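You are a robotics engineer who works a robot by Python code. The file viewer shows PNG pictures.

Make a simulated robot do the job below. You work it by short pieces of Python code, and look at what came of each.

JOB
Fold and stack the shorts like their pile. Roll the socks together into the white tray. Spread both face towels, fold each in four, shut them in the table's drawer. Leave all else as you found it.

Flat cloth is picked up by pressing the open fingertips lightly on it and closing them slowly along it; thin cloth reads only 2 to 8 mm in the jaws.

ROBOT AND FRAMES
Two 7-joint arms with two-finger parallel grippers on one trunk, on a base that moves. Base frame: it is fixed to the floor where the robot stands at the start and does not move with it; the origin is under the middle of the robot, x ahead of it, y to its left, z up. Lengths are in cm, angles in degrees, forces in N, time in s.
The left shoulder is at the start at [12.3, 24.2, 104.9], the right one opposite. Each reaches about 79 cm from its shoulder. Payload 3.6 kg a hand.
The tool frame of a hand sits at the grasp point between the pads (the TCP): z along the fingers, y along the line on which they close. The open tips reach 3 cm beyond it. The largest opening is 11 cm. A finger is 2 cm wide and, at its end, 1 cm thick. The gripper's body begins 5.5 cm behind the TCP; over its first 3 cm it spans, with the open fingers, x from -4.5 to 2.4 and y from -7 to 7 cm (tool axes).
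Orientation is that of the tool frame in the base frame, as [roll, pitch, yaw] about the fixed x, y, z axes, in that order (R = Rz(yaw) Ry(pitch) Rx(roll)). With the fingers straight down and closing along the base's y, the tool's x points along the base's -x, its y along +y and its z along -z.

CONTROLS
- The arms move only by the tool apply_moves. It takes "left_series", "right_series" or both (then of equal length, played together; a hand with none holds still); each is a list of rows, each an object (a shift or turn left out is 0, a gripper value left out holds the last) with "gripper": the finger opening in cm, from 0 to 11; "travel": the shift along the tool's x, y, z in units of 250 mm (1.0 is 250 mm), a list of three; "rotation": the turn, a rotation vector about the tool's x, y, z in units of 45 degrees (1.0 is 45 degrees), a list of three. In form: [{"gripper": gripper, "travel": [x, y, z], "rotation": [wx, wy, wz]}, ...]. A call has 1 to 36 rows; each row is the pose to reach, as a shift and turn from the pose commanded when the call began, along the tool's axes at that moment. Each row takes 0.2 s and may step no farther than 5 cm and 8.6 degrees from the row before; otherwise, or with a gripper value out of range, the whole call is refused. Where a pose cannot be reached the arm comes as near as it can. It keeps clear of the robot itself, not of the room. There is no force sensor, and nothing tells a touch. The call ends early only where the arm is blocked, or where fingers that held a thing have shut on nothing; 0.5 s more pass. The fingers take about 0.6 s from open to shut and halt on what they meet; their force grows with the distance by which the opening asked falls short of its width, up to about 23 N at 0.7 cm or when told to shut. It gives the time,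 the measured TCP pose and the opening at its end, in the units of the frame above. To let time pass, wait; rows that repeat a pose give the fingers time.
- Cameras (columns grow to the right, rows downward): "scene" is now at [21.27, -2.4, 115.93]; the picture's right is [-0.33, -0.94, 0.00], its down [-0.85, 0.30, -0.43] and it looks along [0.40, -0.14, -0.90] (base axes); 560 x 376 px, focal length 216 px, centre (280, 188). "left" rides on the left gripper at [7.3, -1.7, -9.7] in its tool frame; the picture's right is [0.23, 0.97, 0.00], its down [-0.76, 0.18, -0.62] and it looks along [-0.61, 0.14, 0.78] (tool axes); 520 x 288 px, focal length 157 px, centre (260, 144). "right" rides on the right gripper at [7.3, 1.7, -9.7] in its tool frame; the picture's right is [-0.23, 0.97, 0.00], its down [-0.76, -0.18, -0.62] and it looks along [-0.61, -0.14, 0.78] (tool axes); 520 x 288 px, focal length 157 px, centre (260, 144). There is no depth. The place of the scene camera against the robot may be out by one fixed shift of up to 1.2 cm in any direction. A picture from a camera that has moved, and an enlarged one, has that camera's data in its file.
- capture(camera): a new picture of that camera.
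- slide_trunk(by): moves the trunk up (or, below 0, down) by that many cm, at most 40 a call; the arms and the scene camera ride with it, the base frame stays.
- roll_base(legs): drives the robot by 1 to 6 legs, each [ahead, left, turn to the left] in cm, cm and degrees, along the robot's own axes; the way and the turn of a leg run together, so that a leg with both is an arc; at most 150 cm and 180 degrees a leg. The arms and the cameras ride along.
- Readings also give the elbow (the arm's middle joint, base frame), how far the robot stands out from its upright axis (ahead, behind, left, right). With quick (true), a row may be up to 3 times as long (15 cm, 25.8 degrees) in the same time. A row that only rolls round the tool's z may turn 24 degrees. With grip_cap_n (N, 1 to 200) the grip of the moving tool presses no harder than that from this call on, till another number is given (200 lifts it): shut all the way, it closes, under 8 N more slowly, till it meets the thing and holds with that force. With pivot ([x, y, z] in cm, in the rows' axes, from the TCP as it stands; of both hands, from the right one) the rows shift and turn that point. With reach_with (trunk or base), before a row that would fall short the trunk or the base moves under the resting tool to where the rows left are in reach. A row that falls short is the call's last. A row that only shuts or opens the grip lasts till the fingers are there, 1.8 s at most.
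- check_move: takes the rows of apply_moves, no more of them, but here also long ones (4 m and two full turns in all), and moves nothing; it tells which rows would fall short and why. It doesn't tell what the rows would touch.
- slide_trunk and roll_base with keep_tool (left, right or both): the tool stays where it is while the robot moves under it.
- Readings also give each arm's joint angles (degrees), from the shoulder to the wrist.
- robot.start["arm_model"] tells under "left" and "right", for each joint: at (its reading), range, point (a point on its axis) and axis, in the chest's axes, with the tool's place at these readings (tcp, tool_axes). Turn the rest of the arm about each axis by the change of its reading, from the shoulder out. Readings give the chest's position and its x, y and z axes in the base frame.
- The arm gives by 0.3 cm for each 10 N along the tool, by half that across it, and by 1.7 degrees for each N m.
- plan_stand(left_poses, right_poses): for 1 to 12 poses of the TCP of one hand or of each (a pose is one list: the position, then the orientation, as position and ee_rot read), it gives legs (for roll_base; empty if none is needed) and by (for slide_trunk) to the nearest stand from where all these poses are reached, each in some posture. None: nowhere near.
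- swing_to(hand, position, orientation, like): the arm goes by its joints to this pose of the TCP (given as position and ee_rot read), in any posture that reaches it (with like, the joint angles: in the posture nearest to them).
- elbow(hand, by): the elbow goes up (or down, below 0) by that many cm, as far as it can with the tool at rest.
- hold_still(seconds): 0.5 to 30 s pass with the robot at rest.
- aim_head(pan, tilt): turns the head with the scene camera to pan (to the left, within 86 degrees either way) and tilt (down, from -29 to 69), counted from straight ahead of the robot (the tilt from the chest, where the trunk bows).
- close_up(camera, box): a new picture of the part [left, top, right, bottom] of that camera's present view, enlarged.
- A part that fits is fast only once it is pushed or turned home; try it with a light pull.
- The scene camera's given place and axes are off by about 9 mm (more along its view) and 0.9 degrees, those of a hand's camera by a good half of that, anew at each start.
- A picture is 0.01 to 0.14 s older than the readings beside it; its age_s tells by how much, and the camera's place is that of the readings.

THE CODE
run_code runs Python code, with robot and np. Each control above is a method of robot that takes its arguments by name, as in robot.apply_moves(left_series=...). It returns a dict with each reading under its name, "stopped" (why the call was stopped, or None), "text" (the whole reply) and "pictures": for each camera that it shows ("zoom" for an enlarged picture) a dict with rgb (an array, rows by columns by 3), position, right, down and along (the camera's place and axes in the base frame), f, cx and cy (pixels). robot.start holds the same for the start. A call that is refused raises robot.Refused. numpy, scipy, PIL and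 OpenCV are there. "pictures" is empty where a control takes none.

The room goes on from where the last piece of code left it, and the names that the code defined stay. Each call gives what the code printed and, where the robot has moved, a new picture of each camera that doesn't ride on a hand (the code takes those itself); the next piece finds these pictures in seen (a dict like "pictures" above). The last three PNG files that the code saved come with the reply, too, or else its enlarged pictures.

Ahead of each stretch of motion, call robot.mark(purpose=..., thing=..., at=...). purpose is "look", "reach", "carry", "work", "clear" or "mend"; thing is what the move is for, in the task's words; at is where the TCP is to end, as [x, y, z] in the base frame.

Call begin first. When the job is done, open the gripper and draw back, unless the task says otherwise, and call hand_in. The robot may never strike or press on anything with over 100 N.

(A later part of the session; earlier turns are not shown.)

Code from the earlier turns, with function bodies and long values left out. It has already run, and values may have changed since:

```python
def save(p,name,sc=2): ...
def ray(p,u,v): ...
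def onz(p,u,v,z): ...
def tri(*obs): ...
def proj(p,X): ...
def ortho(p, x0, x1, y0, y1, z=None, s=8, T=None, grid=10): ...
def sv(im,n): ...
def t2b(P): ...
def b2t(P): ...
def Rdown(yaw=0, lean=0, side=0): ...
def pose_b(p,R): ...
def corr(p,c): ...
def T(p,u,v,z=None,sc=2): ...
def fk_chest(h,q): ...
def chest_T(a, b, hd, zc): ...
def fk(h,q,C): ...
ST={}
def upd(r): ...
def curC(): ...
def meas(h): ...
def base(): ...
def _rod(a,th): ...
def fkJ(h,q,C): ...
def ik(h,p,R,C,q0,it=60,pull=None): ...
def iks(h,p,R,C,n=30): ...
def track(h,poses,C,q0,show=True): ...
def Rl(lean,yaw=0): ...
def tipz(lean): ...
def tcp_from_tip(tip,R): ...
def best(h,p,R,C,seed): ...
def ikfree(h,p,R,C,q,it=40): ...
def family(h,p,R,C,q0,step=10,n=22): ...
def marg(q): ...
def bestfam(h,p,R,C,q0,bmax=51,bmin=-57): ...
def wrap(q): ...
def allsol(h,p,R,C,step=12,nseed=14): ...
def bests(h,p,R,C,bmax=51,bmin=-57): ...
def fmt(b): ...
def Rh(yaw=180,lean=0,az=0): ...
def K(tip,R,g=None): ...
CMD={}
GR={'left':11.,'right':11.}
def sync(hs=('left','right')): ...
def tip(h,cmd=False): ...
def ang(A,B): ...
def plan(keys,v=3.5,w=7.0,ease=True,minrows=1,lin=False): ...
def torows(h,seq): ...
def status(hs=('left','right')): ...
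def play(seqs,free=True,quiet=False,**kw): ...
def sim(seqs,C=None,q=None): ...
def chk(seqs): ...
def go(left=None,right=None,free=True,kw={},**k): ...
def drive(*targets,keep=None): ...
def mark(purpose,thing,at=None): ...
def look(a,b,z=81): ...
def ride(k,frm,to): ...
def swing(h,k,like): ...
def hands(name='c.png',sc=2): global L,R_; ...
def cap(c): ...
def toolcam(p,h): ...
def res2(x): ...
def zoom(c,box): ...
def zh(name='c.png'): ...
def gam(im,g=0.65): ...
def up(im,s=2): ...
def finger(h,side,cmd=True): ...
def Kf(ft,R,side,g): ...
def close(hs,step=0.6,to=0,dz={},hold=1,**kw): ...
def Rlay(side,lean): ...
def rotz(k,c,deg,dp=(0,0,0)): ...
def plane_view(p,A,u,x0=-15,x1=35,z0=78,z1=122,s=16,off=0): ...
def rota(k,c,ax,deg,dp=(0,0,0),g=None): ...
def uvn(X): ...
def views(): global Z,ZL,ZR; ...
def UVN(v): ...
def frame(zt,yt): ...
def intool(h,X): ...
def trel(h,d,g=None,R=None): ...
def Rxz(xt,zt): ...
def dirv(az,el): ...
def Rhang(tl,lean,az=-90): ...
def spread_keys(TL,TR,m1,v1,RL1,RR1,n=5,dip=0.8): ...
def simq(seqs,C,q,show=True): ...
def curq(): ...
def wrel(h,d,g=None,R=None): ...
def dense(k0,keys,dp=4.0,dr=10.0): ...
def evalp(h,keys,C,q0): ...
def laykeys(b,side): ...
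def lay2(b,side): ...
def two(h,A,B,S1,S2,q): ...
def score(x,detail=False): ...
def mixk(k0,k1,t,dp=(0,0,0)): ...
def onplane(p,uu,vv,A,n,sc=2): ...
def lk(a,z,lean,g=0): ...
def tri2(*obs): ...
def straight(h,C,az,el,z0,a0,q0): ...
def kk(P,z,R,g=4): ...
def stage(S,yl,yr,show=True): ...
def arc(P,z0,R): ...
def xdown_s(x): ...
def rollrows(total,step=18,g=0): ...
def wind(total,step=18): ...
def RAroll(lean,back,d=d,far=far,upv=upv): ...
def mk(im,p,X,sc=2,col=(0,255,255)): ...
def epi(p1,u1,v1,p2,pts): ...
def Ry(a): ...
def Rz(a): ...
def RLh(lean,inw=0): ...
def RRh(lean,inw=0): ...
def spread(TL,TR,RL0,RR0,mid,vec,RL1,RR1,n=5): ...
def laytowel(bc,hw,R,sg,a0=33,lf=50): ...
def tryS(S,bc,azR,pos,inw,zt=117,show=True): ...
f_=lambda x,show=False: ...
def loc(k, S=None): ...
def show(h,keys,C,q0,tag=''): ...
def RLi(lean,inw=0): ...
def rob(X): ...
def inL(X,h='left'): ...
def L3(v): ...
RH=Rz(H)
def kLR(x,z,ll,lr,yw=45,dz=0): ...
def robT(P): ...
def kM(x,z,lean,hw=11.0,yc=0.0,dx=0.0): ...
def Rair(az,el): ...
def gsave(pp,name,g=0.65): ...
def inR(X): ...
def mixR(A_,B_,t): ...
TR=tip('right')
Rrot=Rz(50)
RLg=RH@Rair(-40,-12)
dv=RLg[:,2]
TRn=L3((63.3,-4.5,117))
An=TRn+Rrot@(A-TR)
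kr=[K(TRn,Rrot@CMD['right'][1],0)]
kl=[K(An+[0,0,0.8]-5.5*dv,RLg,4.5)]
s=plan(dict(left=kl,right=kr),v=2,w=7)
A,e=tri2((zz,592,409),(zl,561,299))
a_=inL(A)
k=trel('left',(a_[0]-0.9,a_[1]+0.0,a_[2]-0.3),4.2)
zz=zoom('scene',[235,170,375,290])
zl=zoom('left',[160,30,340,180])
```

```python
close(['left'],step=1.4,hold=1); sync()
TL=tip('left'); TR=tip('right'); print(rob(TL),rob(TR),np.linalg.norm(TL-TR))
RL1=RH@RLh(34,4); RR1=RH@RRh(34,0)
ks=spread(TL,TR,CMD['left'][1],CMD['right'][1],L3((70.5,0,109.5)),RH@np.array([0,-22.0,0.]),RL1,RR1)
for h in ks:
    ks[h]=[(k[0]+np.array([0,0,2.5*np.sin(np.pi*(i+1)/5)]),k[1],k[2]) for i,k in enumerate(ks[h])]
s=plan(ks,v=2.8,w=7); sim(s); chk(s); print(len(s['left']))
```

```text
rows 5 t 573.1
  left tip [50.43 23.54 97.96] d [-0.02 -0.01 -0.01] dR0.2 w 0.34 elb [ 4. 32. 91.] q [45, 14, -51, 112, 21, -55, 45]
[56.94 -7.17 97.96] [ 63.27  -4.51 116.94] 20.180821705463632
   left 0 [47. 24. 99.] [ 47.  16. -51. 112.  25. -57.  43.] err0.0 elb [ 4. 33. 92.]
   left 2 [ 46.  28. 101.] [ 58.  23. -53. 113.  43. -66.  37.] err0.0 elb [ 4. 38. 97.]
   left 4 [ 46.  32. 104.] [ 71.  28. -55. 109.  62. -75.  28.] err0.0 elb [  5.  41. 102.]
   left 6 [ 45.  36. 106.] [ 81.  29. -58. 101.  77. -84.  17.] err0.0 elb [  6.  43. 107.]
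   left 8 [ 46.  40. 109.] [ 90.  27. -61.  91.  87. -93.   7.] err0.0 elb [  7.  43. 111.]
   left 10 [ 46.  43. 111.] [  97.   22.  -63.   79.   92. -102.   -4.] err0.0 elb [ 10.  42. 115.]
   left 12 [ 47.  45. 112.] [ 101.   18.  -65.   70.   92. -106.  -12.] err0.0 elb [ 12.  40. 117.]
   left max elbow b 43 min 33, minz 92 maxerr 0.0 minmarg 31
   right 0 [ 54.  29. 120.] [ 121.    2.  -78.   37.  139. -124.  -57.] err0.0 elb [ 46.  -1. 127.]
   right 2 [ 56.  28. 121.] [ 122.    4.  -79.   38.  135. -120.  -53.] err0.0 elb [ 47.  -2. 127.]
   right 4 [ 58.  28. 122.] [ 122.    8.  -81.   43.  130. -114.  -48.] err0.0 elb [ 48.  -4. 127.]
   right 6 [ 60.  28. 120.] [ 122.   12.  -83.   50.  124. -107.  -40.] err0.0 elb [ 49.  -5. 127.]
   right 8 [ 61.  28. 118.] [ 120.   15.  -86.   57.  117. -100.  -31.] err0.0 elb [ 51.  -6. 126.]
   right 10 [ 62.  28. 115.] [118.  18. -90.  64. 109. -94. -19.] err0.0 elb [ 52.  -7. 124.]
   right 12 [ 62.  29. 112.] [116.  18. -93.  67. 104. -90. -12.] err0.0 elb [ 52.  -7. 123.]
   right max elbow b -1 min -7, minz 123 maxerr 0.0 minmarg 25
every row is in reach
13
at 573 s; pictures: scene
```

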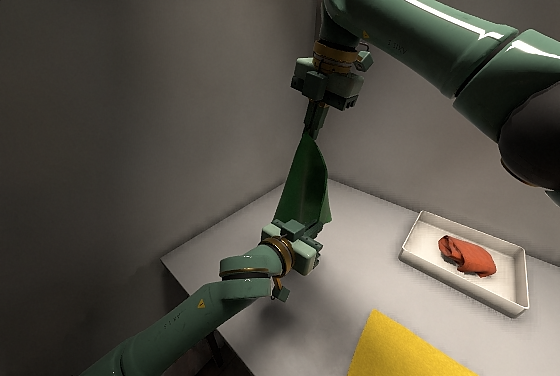

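```python
ks=spread(TL,TR,CMD['left'][1],CMD['right'][1],L3((74.5,0,108.5)),RH@np.array([0,-22.0,0.]),RL1,RR1)
for h in ks:
    ks[h]=[(k[0]+np.array([0,0,2.0*np.sin(np.pi*(i+1)/5)]),k[1],k[2]) for i,k in enumerate(ks[h])]
s=plan(ks,v=2.6,w=7); sim(s)
r=robot.check_move(**{h+'_series':torows(h,x) for h,x in s.items()}); print(r['text'][:300])
if 'every row is in reach' in r['text']:
    mark('mend','green face towel',L3((73,0,111))); play(s)
```

```text
left 0 [47. 24. 99.] [ 47.  16. -51. 112.  25. -57.  43.] err0.0 elb [ 4. 33. 92.]
   left 2 [ 47.  29. 101.] [ 59.  23. -54. 111.  43. -64.  36.] err0.0 elb [ 4. 38. 97.]
   left 4 [ 47.  33. 103.] [ 71.  27. -57. 105.  61. -71.  25.] err0.0 elb [  5.  41. 102.]
   left 6 [ 47.  38. 105.] [ 82.  28. -60.  96.  76. -79.  13.] err0.0 elb [  6.  42. 107.]
   left 8 [ 48.  42. 107.] [ 90.  24. -62.  83.  85. -88.   0.] err0.0 elb [  8.  42. 111.]
   left 10 [ 49.  46. 110.] [ 98.  18. -64.  67.  88. -95. -14.] err0.0 elb [ 12.  40. 115.]
   left 12 [ 50.  48. 111.] [102.  12. -66.  53.  88. -98. -24.] err0.0 elb [ 14.  38. 117.]
   left max elbow b 43 min 33, minz 92 maxerr 0.0 minmarg 32
   right 0 [ 54.  29. 120.] [ 121.    2.  -78.   37.  138. -123.  -57.] err0.0 elb [ 46.  -1. 127.]
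   right 2 [ 57.  29. 121.] [ 122.    2.  -79.   34.  134. -119.  -56.] err0.0 elb [ 46.  -1. 127.]
   right 4 [ 59.  29. 121.] [ 122.    5.  -81.   35.  128. -112.  -53.] err0.0 elb [ 47.  -2. 127.]
   right 6 [ 61.  29. 119.] [ 120.    7.  -83.   40.  122. -105.  -47.] err0.0 elb [ 48.  -3. 126.]
   right 8 [ 63.  30. 117.] [118.  10. -87.  45. 116. -97. -39.] err0.0 elb [ 49.  -4. 125.]
   right 10 [ 64.  30. 113.] [116.  11. -91.  49. 108. -90. -29.] err0.0 elb [ 50.  -4. 123.]
   right 12 [ 65.  31. 111.] [114.  11. -93.  51. 103. -86. -23.] err0.0 elb [ 50.  -4. 122.]
   right max elbow b -1 min -4, minz 122 maxerr 0.0 minmarg 25
every row is in reach
rows 13 t 576.3
  left tip [ 51.78  48.83 108.41] d [ 0.18  0.07 -0.09] dR0.4 w 0.34 elb [ 14.  38. 117.] q [102, 12, -65, 53, 87, -98, -24]
  right tip [ 66.12  32.31 108.44] d [-0.01  0.02 -0.07] dR0.4 w 0.34 elb [ 50.  -4. 123.] q [115, 11, -96, 51, 105, -84, -23]
at 576 s; pictures: scene
```

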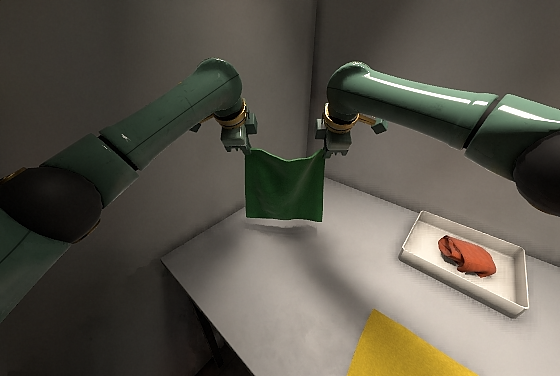

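```python
zz=zoom('scene',[220,135,350,235]); save(zz,'z.png',2)
pl=cap('left'); pr=cap('right')
hands('h.png')
```

```text
at 577 s; pictures: z.png, h.png
```

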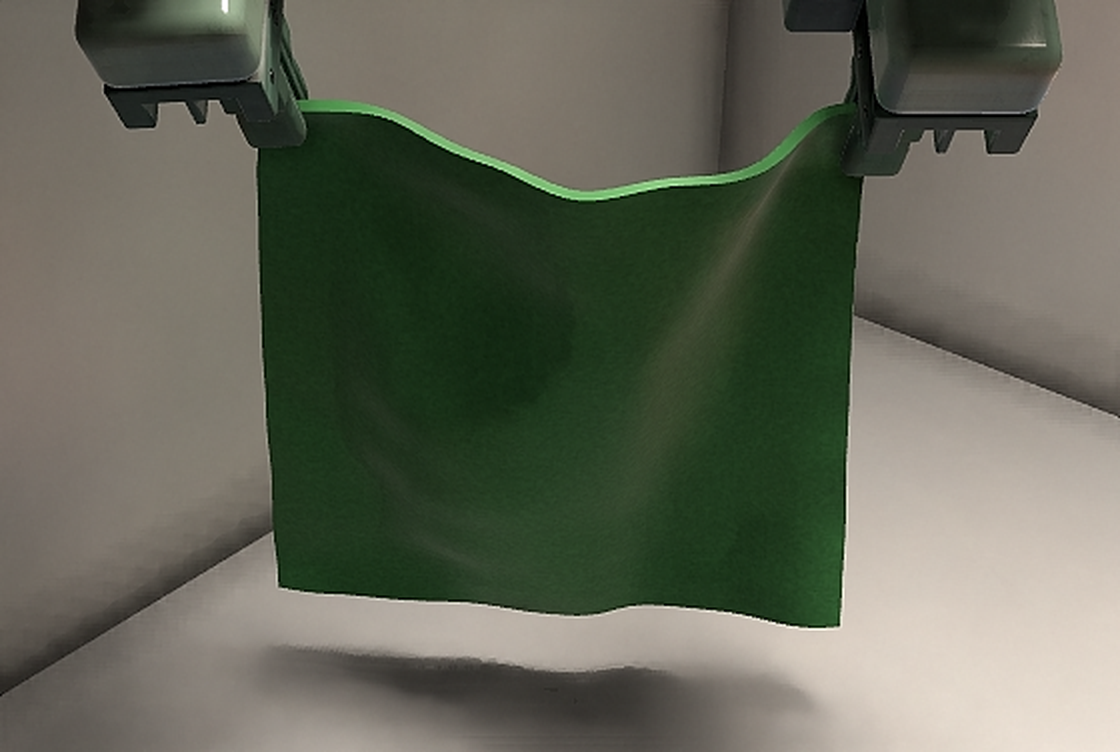

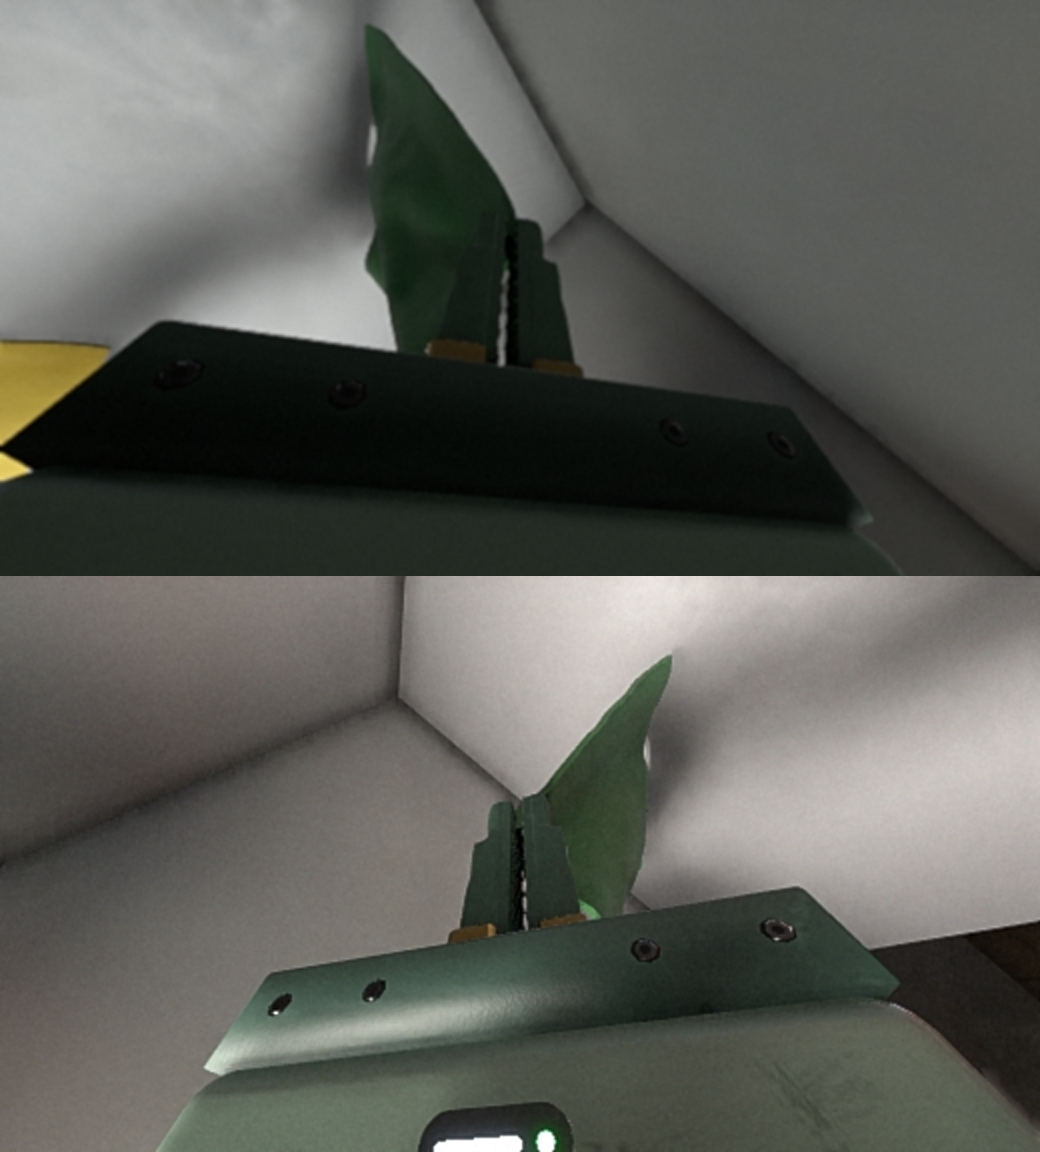

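```python
X,e=tri2((zz,280,586),(pl,367,24)); print(rob(X),e)
X,e=tri2((zz,840,627),(pr,671,655-576)); print(rob(X),e)
def kN(x,z,lean,hw): return K(L3((x,hw,z-0.4)),RH@RLh(lean,3),0),K(L3((x,-hw,z)),RH@RRh(lean,0),0)
path=[(74.7,107.8),(74.8,106.5),(74.5,105.5),(71.1,104.2),(67.2,101.9),(63.7,98.6),(60.4,94.9),(57.3,91.2),(54.5,87.8),(52.0,85.0),(49.9,83.3),(48.5,82.7),(48.1,82.6)]
n=len(path); s=dict(left=[],right=[])
for i,(x,z_) in enumerate(path):
    t=max(0,(i-1))/(n-2)
    a_,b_=kN(x,z_,34+18*t,min(11.75,11.3+0.25*i))
    s['left'].append(a_); s['right'].append(b_)
sim(s); chk(s)
```

```text
[76.1  13.05 85.35] [1.16 1.16]
[ 73.79 -12.48  85.76] [0.07 0.07]
   left 0 [ 50.  48. 110.] [101.  12. -66.  54.  86. -97. -23.] err0.0 elb [ 14.  38. 117.]
   left 2 [ 50.  48. 108.] [ 98.  15. -67.  60.  83. -94. -22.] err0.0 elb [ 13.  39. 115.]
   left 4 [ 44.  43. 104.] [ 91.  27. -70.  90.  80. -99.  -2.] err0.0 elb [  7.  43. 111.]
   left 6 [39. 39. 97.] [ 82.  35. -75. 110.  68. -99.  12.] err0.0 elb [  3.  44. 107.]
   left 8 [34. 35. 90.] [  71.   38.  -82.  121.   51. -100.   22.] err0.0 elb [ -0.  43. 103.]
   left 10 [31. 32. 85.] [  63.   39.  -87.  126.   37. -101.   29.] err0.0 elb [-3. 42. 99.]
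   left 12 [29. 30. 84.] [  59.   39.  -90.  128.   30. -104.   33.] err0.0 elb [-3. 41. 98.]
   left max elbow b 44 min 38, minz 98 maxerr 0.0 minmarg 16
   right 0 [ 65.  31. 110.] [114.  11. -96.  51. 104. -83. -24.] err0.0 elb [ 50.  -4. 122.]
   right 2 [ 65.  31. 108.] [113.  14. -98.  57. 100. -79. -20.] err0.0 elb [ 51.  -5. 121.]
   right 4 [ 60.  26. 104.] [ 115.   26. -104.   89.   89.  -78.    3.] err0.0 elb [ 54. -11. 122.]
   right 6 [55. 21. 97.] [ 111.   31. -111.  109.   73.  -80.   25.] err0.0 elb [ 55. -13. 120.]
   right 8 [50. 17. 90.] [ 103.   31. -117.  120.   57.  -89.   44.] err0.0 elb [ 55. -13. 115.]
   right 10 [46. 14. 85.] [  95.   29. -122.  125.   47. -100.   57.] err0.0 elb [ 55. -13. 111.]
   right 12 [45. 13. 84.] [  91.   29. -123.  127.   44. -107.   63.] err0.0 elb [ 55. -13. 109.]
   right max elbow b -4 min -13, minz 109 maxerr 0.0 minmarg 17
every row is in reach
at 580 s; pictures: scene
```

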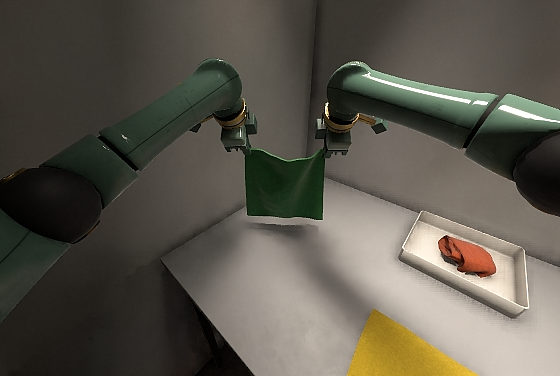

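```python
path=[(74.7,107.6),(74.8,106.1),(74.5,105.0),(71.1,103.7),(67.2,101.4),(63.7,98.2),(60.4,94.6),(57.3,91.0),(54.5,87.7),(52.0,85.0),(49.9,83.3),(48.6,82.7),(48.2,82.6)]
n=len(path); s=dict(left=[],right=[])
for i,(x,z_) in enumerate(path):
    t=max(0,(i-1))/(n-2)
    a_,b_=kN(x,z_,34+18*t,min(11.75,11.3+0.25*i))
    s['left'].append(a_); s['right'].append(b_)
mark('mend','green face towel',L3((46,0,84.4)))
play(s)
zz=zoom('scene',[220,220,370,330]); save(zz,'z.png',2)
hands('h.png')
```

```text
rows 13 t 582.6
  left tip [31.18 31.91 82.29] d [-0.18 -0.03  0.11] dR0.4 w 0.34 elb [-4. 41. 98.] q [59, 40, -90, 128, 30, -104, 32]
  right tip [46.81 14.29 82.72] d [-0.09 -0.02  0.13] dR0.2 w 0.34 elb [ 55. -13. 109.] q [90, 29, -122, 127, 44, -108, 62]
at 583 s; pictures: scene, z.png, h.png
```

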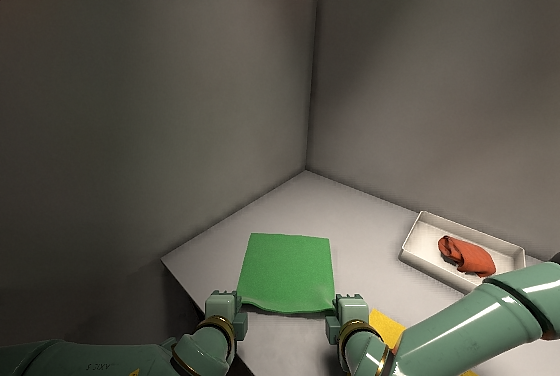

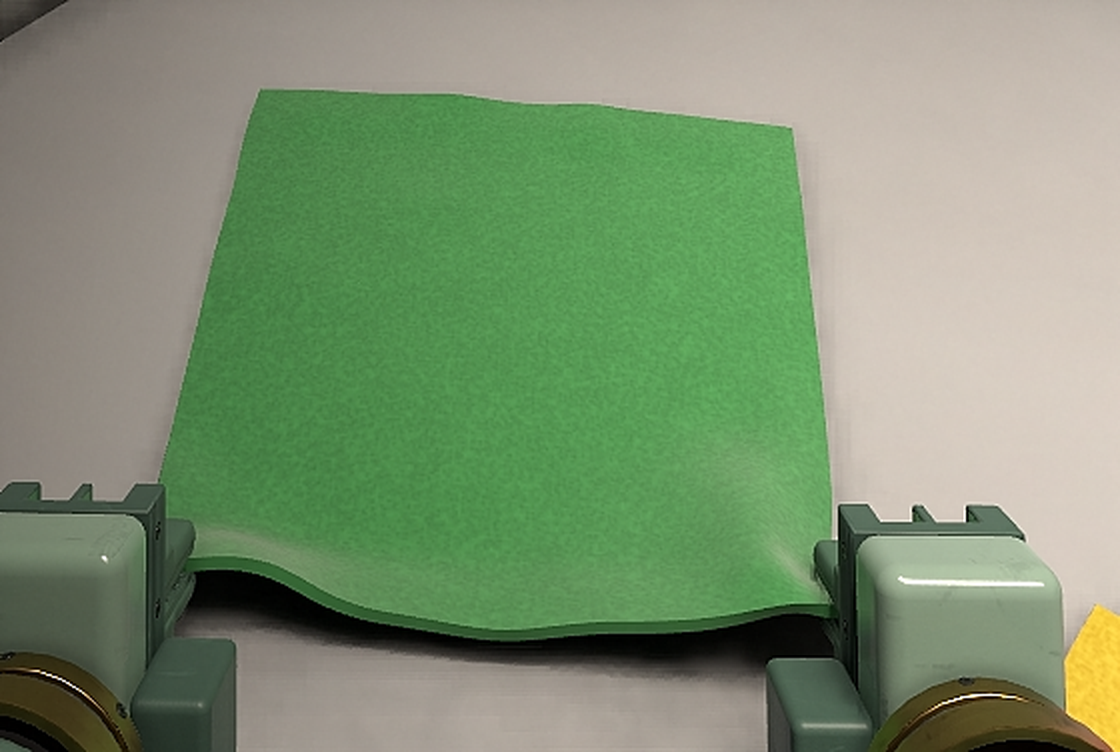

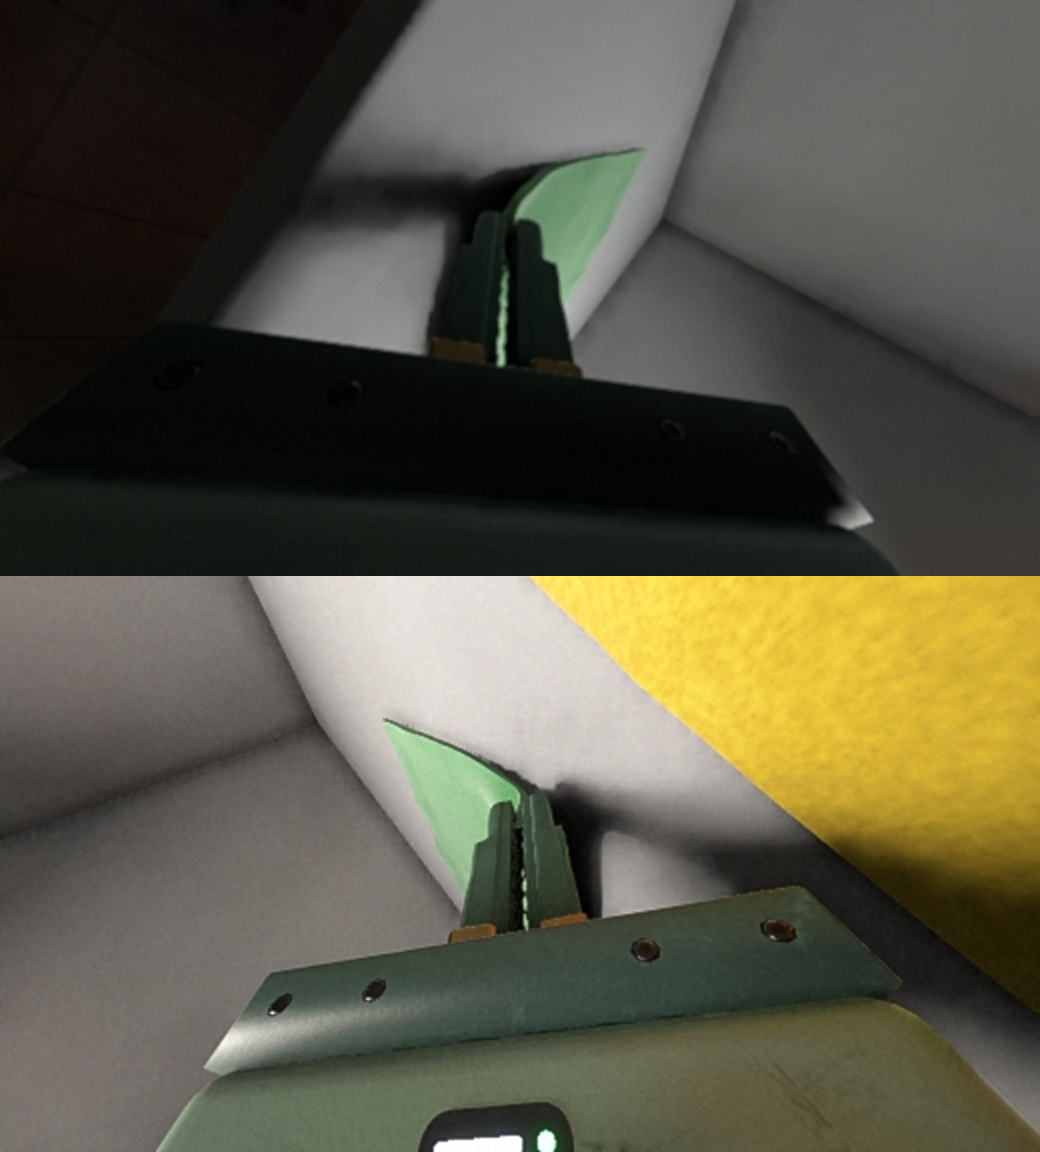

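```python
def release_to(x0,hw,xm,hw2,yc=0.0,zt=90.5,g=4.8):
    s={h:[(CMD[h][0],CMD[h][1],gg) for gg in (1.4,2.3)] for h in ('left','right')}
    kl=[K(L3((x0-3.2,yc+hw+0.5,82.9)),RH@RLh(50),2.4),K(L3((x0-1.5,yc+hw+0.3,88.5)),RH@RLh(28),3.6),K(L3((xm,yc+hw2,zt)),RH@RLh(1),g)]
    kr=[K(L3((x0-3.2,yc-hw-0.5,83.3)),RH@RRh(50),2.4),K(L3((x0-1.5,yc-hw-0.3,88.8)),RH@RRh(28),3.6),K(L3((xm,yc-hw2,zt+0.4)),RH@RRh(1),g)]
    s2=plan(dict(left=kl,right=kr),v=[1.7,3,3.5],w=8)
    for h in s: s[h]+=[(x[0],x[1],max(2.3,x[2])) for x in s2[h]]
    return s
s=release_to(48.2,11.75,57.5,11.2); sim(s)
r=robot.check_move(**{h+'_series':torows(h,x) for h,x in s.items()}); print(r['text'][:300])
if 'every row is in reach' in r['text']:
    mark('clear','green face towel',L3((57.5,0,93.5))); play(s)
    zz=zoom('scene',[220,220,370,330]); save(zz,'z.png',2)
    hands('h.png')
```

```text
left 0 [29. 30. 84.] [  59.   40.  -89.  128.   30. -104.   32.] err0.0 elb [-4. 41. 98.]
   left 1 [29. 30. 84.] [  59.   40.  -89.  128.   30. -104.   32.] err0.0 elb [-4. 41. 98.]
   left 3 [27. 29. 84.] [  56.   39.  -89.  132.   33. -112.   36.] err0.0 elb [-4. 40. 97.]
   left 5 [27. 29. 87.] [  59.   37.  -78.  134.   58. -122.   35.] err0.0 elb [-2. 41. 98.]
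   left 7 [30. 31. 92.] [  69.   34.  -68.  126.   90. -128.   33.] err0.0 elb [  1.  42. 102.]
   left 9 [34. 34. 93.] [  77.   27.  -65.  101.  108. -128.   20.] err0.0 elb [  6.  42. 105.]
   left 11 [39. 38. 93.] [  81.   19.  -63.   78.  114. -131.    9.] err0.0 elb [ 10.  40. 106.]
   left max elbow b 42 min 40, minz 97 maxerr 0.0 minmarg 10
   right 0 [45. 13. 85.] [  90.   29. -122.  127.   44. -107.   62.] err0.0 elb [ 55. -13. 109.]
   right 1 [45. 13. 85.] [  90.   29. -122.  127.   44. -107.   62.] err0.0 elb [ 55. -13. 109.]
   right 3 [43. 11. 85.] [  89.   30. -122.  132.   46. -113.   65.] err0.0 elb [ 55. -14. 108.]
   right 5 [44. 11. 88.] [  97.   33. -117.  134.   61. -103.   55.] err0.0 elb [ 56. -14. 112.]
   right 7 [45. 13. 92.] [ 107.   34. -109.  125.   87.  -90.   34.] err0.0 elb [ 56. -15. 117.]
   right 9 [50. 17. 94.] [ 108.   29. -106.  101.  111.  -88.    8.] err0.0 elb [ 55. -12. 118.]
   right 11 [53. 21. 94.] [ 106.   21. -104.   77.  126.  -95.   -7.] err0.0 elb [ 53.  -8. 117.]
   right max elbow b -8 min -15, minz 108 maxerr 0.0 minmarg 10
every row is in reach
rows 12 t 586.0
  left tip [38.76 37.6  90.57] d [ 0.04 -0.1   0.07] dR0.5 w 4.83 elb [ 10.  40. 106.] q [81, 19, -64, 78, 114, -131, 9]
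  right tip [53.47 20.84 90.95] d [-0.05 -0.05  0.05] dR0.1 w 4.76 elb [ 54.  -8. 117.] q [105, 21, -101, 78, 125, -97, -5]
at 586 s; pictures: scene, z.png, h.png
```

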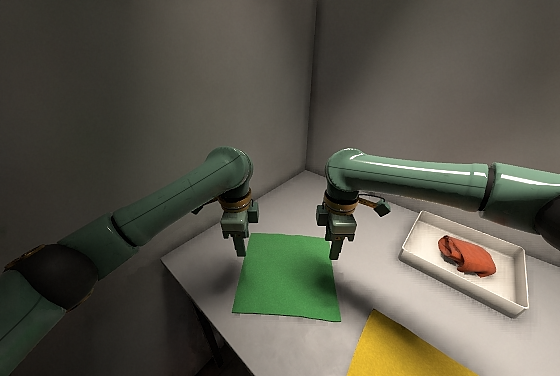

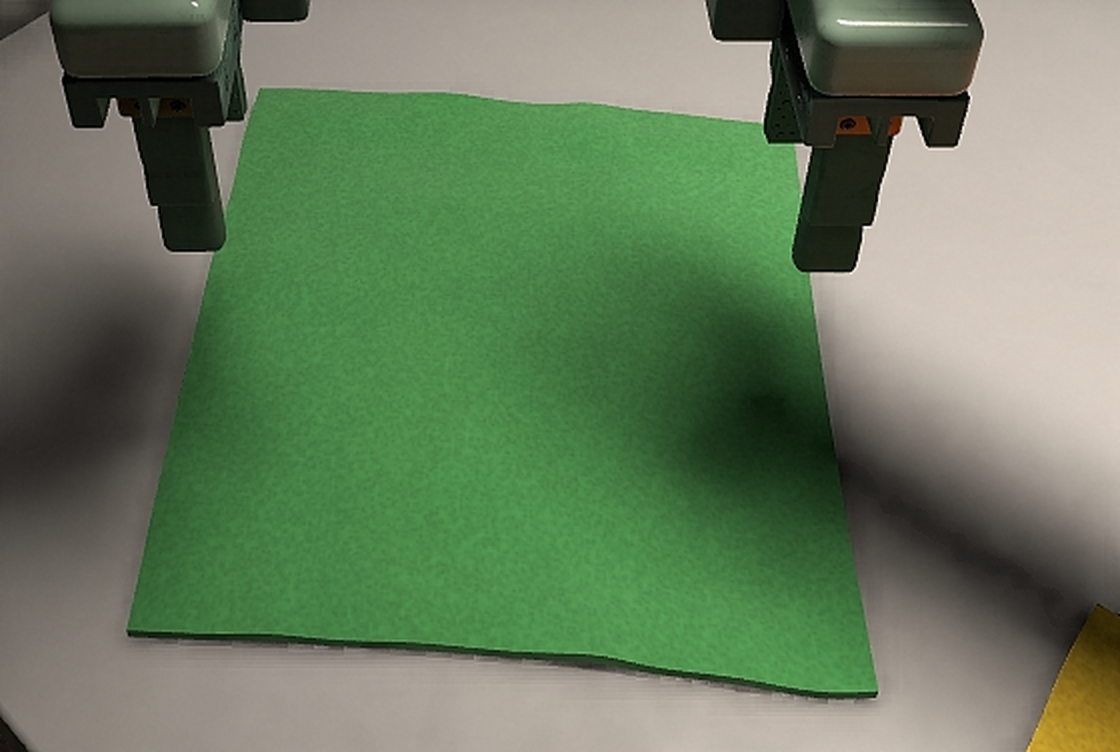

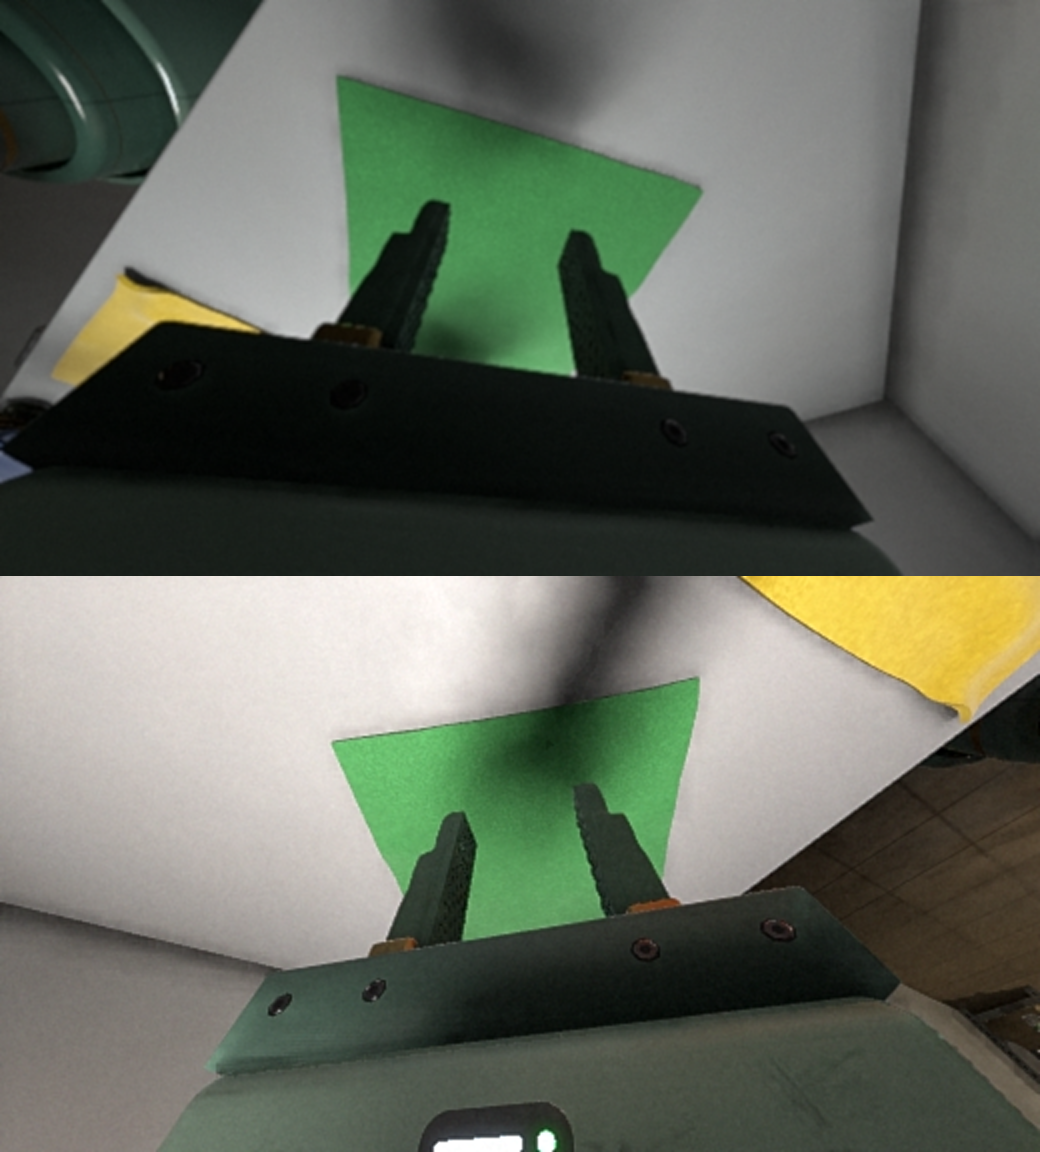

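```python
pl=cap('left'); pr=cap('right')
NL=rob(T(pl,337,75,z=80.0)); FL=rob(T(pl,702,190,z=80.0)); FR=rob(T(pr,332,742-576,z=80.6)); NR=rob(T(pr,699,678-576,z=80.6))
print(NL,FL,FR,NR)
aL=np.degrees(np.arctan2(*(FL-NL)[[1,0]])); aR=np.degrees(np.arctan2(*(FR-NR)[[1,0]])); print(aL,aR)
mL=(NL+FL)/2; mR=(NR+FR)/2; u=(mL-mR); u[2]=0; u/=np.linalg.norm(u); am=np.degrees(np.arctan2(-u[0],u[1])); print(am)
PL=L3(mL-2.0*u); PR=L3(mR+2.0*u); print(rob(PL),rob(PR))
RLv=RH@Rz(am)@RLh(0,0); RRv=RH@Rz(am)@RRh(0,0)
mark('reach','green face towel',L3((57.5,0,83.3)))
go(left=[kk(PL,82.6,RLv,4.8),kk(PL,79.8,RLv,4.8)],right=[kk(PR,83.2,RRv,4.8),kk(PR,80.45,RRv,4.8)],v=[2.8,1.1],free=False)
hands('h.png')
```

```text
[47.06 13.69 80.  ] [72.14 12.03 80.  ] [ 70.44 -14.34  80.6 ] [ 45.65 -12.56  80.6 ]
-3.7978291824995494 -4.122189551181926
-3.3835059596523136
[59.48 10.86 80.  ] [ 58.16 -11.45  80.6 ]
rows 7 t 587.9
  left tip [40.29 38.78 79.9 ] d [-0.12  0.04  0.1 ] dR0.3 w 4.83 elb [ 12.  36. 101.] q [72, 13, -61, 63, 94, -116, -13]
  right tip [54.25 21.12 80.64] d [ 0.07 -0.01  0.19] dR0.1 w 4.76 elb [ 52.  -7. 111.] q [93, 18, -102, 68, 114, -88, -10]
at 588 s; pictures: scene, h.png
```

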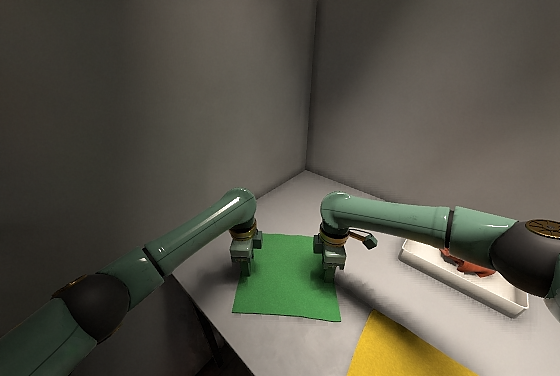

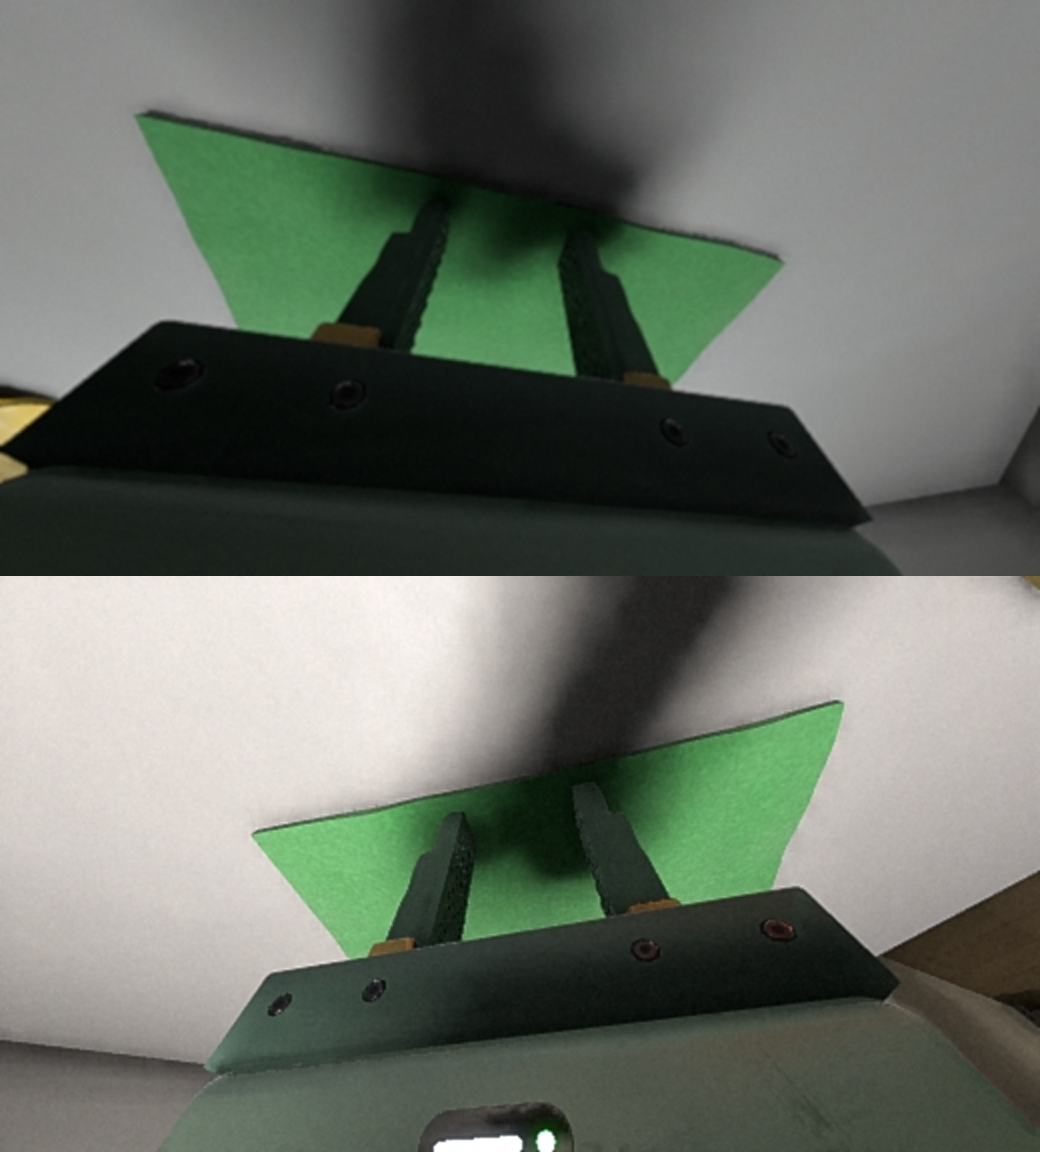

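```python
def close2(hs,step=0.6,last=1.3,dz={}):
    n=int(np.ceil(max(GR[h]-last for h in hs)/step))
    seqs={h:[(CMD[h][0]+np.array([0,0,dz.get(h,0)*min(1,(i+1)/2)]),CMD[h][1],GR[h]+(last-GR[h])*(i+1)/n) for i in range(n)] for h in hs}
    for h in hs: seqs[h].append((seqs[h][-1][0],seqs[h][-1][1],0.0))
    return play(seqs,free=False)
pl=cap('left'); pr=cap('right')
print((rob(T(pl,135,117,z=80.0))+rob(T(pl,785,263,z=80.0)))/2,rob(tip('left')))
print((rob(T(pr,252,833-576,z=80.7))+rob(T(pr,843,703-576,z=80.7)))/2,rob(tip('right')))
close2(['left','right'],dz={'left':-0.05})
hands('h.png')
zz=zoom('scene',[220,220,370,330]); save(zz,'z.png',2)
```

```text
[59.45 12.64 80.  ] [59.42 10.98 79.9 ]
[ 57.99 -13.58  80.7 ] [ 58.21 -11.51  80.64]
rows 7 t 591.3
  left tip [40.31 38.75 79.91] d [-0.1  -0.01  0.16] dR0.5 w 0.44 elb [ 11.  37. 101.] q [72, 13, -61, 63, 94, -116, -12]
  right tip [54.2  21.16 80.62] d [0.03 0.04 0.17] dR0.3 w 0.44 elb [ 52.  -7. 110.] q [93, 18, -102, 68, 115, -89, -10]
at 591 s; pictures: scene, h.png, z.png
```

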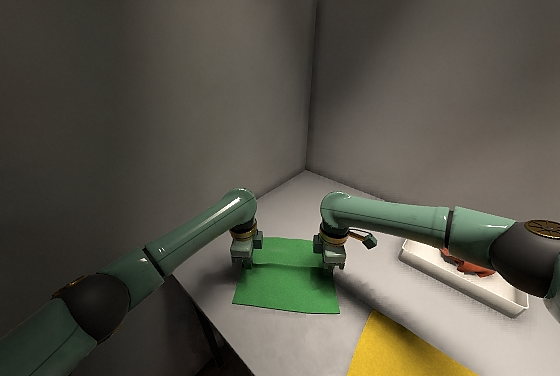

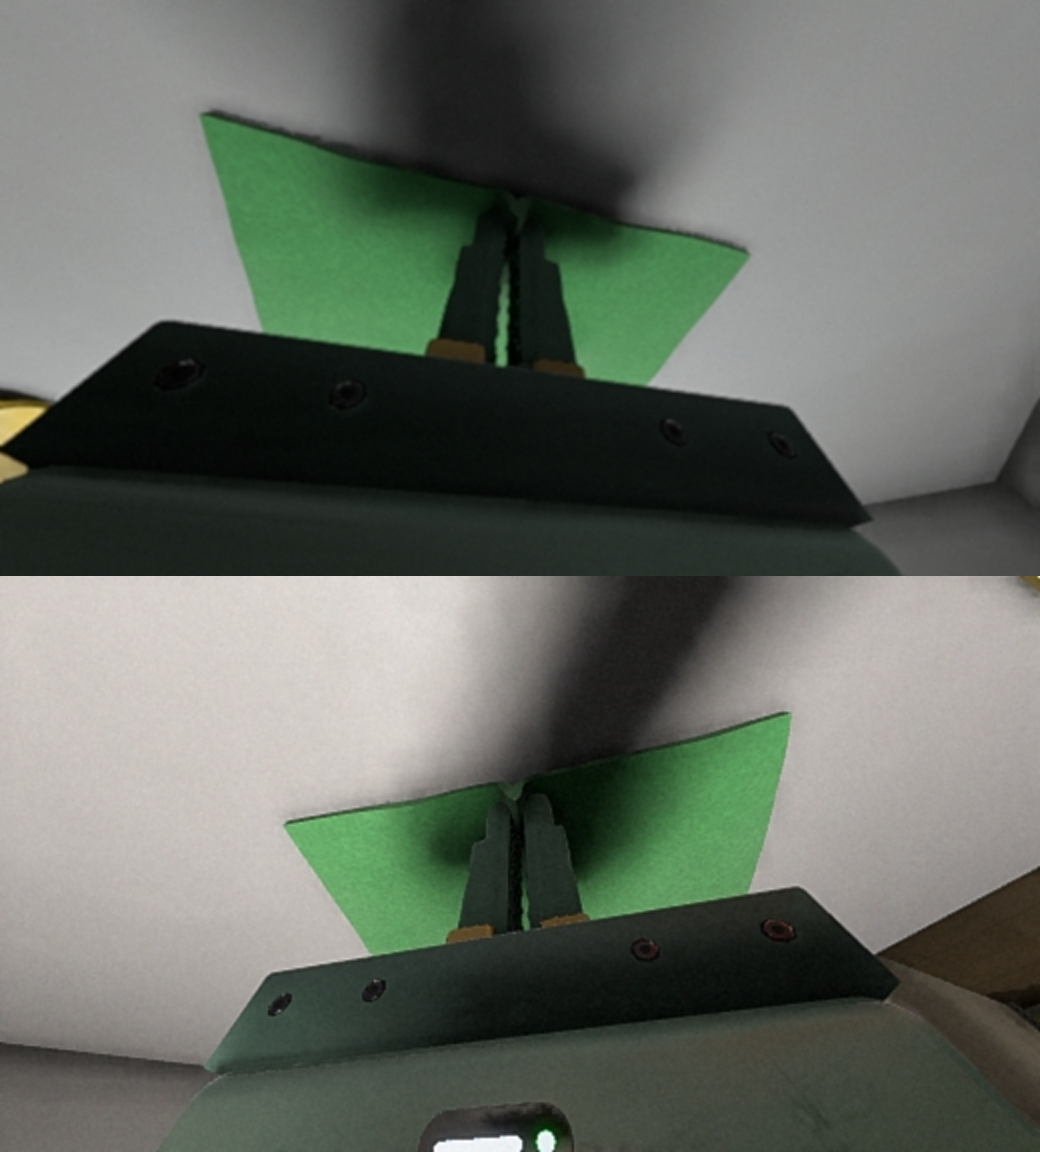

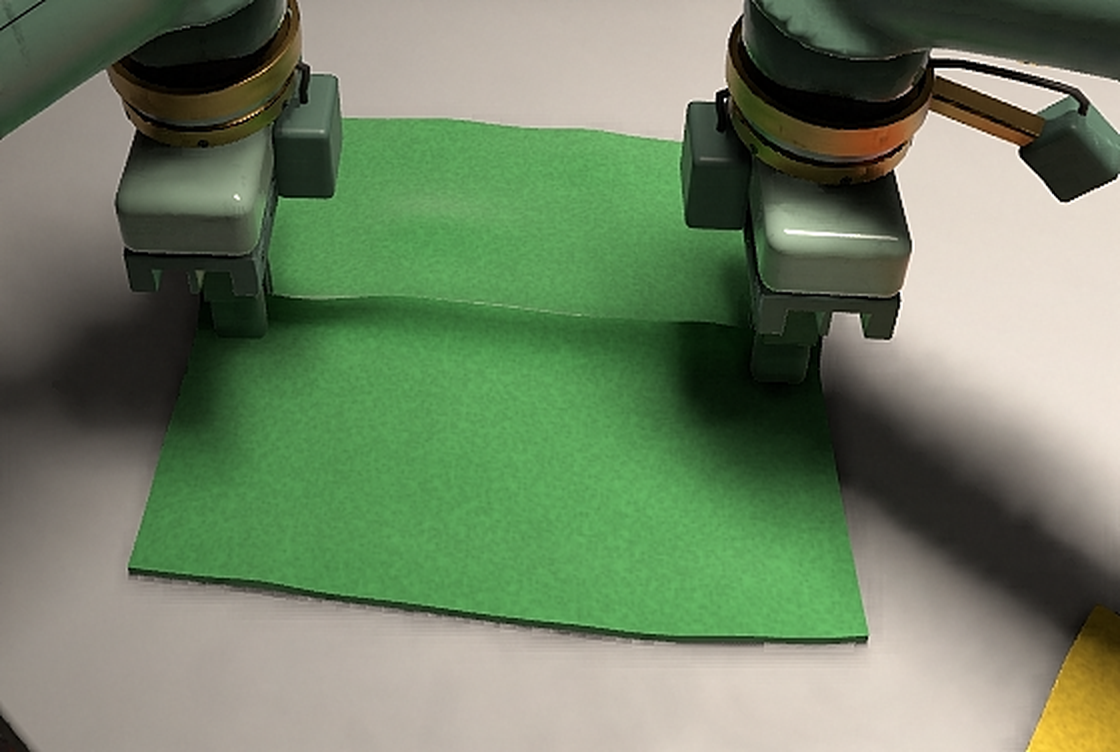

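```python
qL=ST['left_joint angles']; qR=ST['right_joint angles']
def pairkeys(c,phi,tl=22,tr=10,half=4.25,z=80.5,lean=0,g=8):
    # fold line along azimuth phi (robot frame); left hand at the near/left end. phi=-90 is the symmetric pose
    Rp_=RH@Rz(phi+90)
    d=RH@dirv(phi,0); cc=L3((c[0],c[1],z))
    return K(cc-half*d-[0,0,0.5],Rp_@RLh(lean,tl),g),K(cc+half*d,Rp_@RRh(lean,tr),g)
for phi,c in ((0,(54,0)),(-20,(56,-2)),(-30,(56,-2))):
    print('phi',phi)
    ks=[pairkeys(c,phi,z=88),pairkeys(c,phi),pairkeys(c,phi,z=93),pairkeys((56,0),-90,z=94,lean=20)]
    show('left',[K(L3((48,10,89)),RH@RLh(30))]+[k[0] for k in ks],curC(),qL)
    show('right',[K(L3((48,-12,89)),RH@RRh(30))]+[k[1] for k in ks],curC(),qR)
```

```text
phi 0
    left 0 err0.0 marg18 elb [  3.  41. 101.] b[39,41] [  68.   31.  -71.  126.   84. -129.   35.]
    left 1 err0.0 marg20 elb [ 12.  35. 100.] b[35,41] [  70.   11.  -71.  104.   88. -132.  125.]
    left 2 err0.0 marg34 elb [10. 34. 96.] b[34,34] [  61.   11.  -72.   99.   71. -119.  114.]
    left 3 err0.0 marg24 elb [ 13.  36. 103.] b[34,36] [  76.   10.  -68.  105.  101. -140.  133.]
    left 4 err0.0 marg25 elb [ 7. 38. 98.] b[36,38] [  63.   19.  -44.  102.   90. -115.    1.]
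    right 0 err0.0 marg17 elb [ 56. -15. 117.] b[-15,-10] [ 107.   34. -112.  127.   79.  -91.   38.]
    right 1 err0.0 marg14 elb [ 43.   4. 113.] b[-15,4] [  96.   -9.  -97.   32.  136. -111. -103.]
    right 2 err0.1 marg4 elb [ 38.   6. 108.] b[5,6] [  88.  -19.  -98.   11.  129. -104. -118.]
    right 3 err0.9 marg2 elb [ 37.   7. 115.] b[7,7] [ 100.  -21.  -90.    6.  138. -125. -109.]
    right 4 err12.5 marg2 elb [ 37.   7. 115.] b[7,7] [ 104.  -21. -119.    6.  161. -119.  -25.]
phi -20
    left 0 err0.0 marg18 elb [  3.  41. 101.] b[39,41] [  68.   31.  -71.  126.   84. -129.   35.]
    left 1 err0.0 marg22 elb [11. 35. 99.] b[35,41] [  67.   12.  -64.  101.   82. -121.   92.]
    left 2 err0.0 marg35 elb [ 9. 34. 95.] b[34,35] [  59.   12.  -66.   96.   68. -109.   83.]
    left 3 err0.0 marg34 elb [ 12.  36. 101.] b[34,36] [  72.   11.  -61.  103.   93. -130.   99.]
    left 4 err0.0 marg36 elb [ 6. 39. 99.] b[36,39] [  64.   21.  -46.  102.   90. -112.    1.]
    right 0 err0.0 marg17 elb [ 56. -15. 117.] b[-15,-10] [ 107.   34. -112.  127.   79.  -91.   38.]
    right 1 err0.0 marg20 elb [ 46.   2. 113.] b[-15,2] [  97.   -3.  -97.   35.  137. -108.  -89.]
    right 2 err0.0 marg13 elb [ 42.   4. 109.] b[3,4] [  89.  -10.  -98.   20.  131. -101. -100.]
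    right 3 err0.0 marg18 elb [ 46.   2. 116.] b[2,3] [ 102.   -2.  -95.   37.  141. -114.  -84.]
    right 4 err0.0 marg26 elb [ 53.  -9. 122.] b[-9,-1] [ 116.   22. -111.   99.  103.  -69.    6.]
phi -30
    left 0 err0.0 marg18 elb [  3.  41. 101.] b[39,41] [  68.   31.  -71.  126.   84. -129.   35.]
    left 1 err0.0 marg22 elb [ 9. 36. 99.] b[36,41] [  65.   15.  -61.  102.   83. -117.   78.]
    left 2 err0.0 marg38 elb [ 7. 34. 95.] b[34,35] [  57.   15.  -63.   97.   69. -105.   68.]
    left 3 err0.0 marg37 elb [ 11.  37. 101.] b[35,37] [  71.   14.  -59.  103.   93. -125.   84.]
    left 4 err0.0 marg38 elb [ 6. 39. 99.] b[37,39] [  65.   21.  -47.  102.   90. -112.    1.]
    right 0 err0.0 marg17 elb [ 56. -15. 117.] b[-15,-10] [ 107.   34. -112.  127.   79.  -91.   38.]
    right 1 err0.0 marg24 elb [ 47.   0. 113.] b[-15,0] [  98.    2.  -98.   43.  136. -104.  -78.]
    right 2 err0.0 marg21 elb [ 45.   2. 109.] b[1,2] [ 90.  -2. -99.  33. 130. -97. -86.]
    right 3 err0.0 marg23 elb [ 48.   0. 116.] b[0,1] [ 102.    3.  -97.   45.  141. -110.  -74.]
    right 4 err0.0 marg27 elb [ 53.  -9. 122.] b[-9,-2] [ 116.   22. -111.   99.  103.  -69.    6.]
at 591 s; pictures: none, as the robot has not moved
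```

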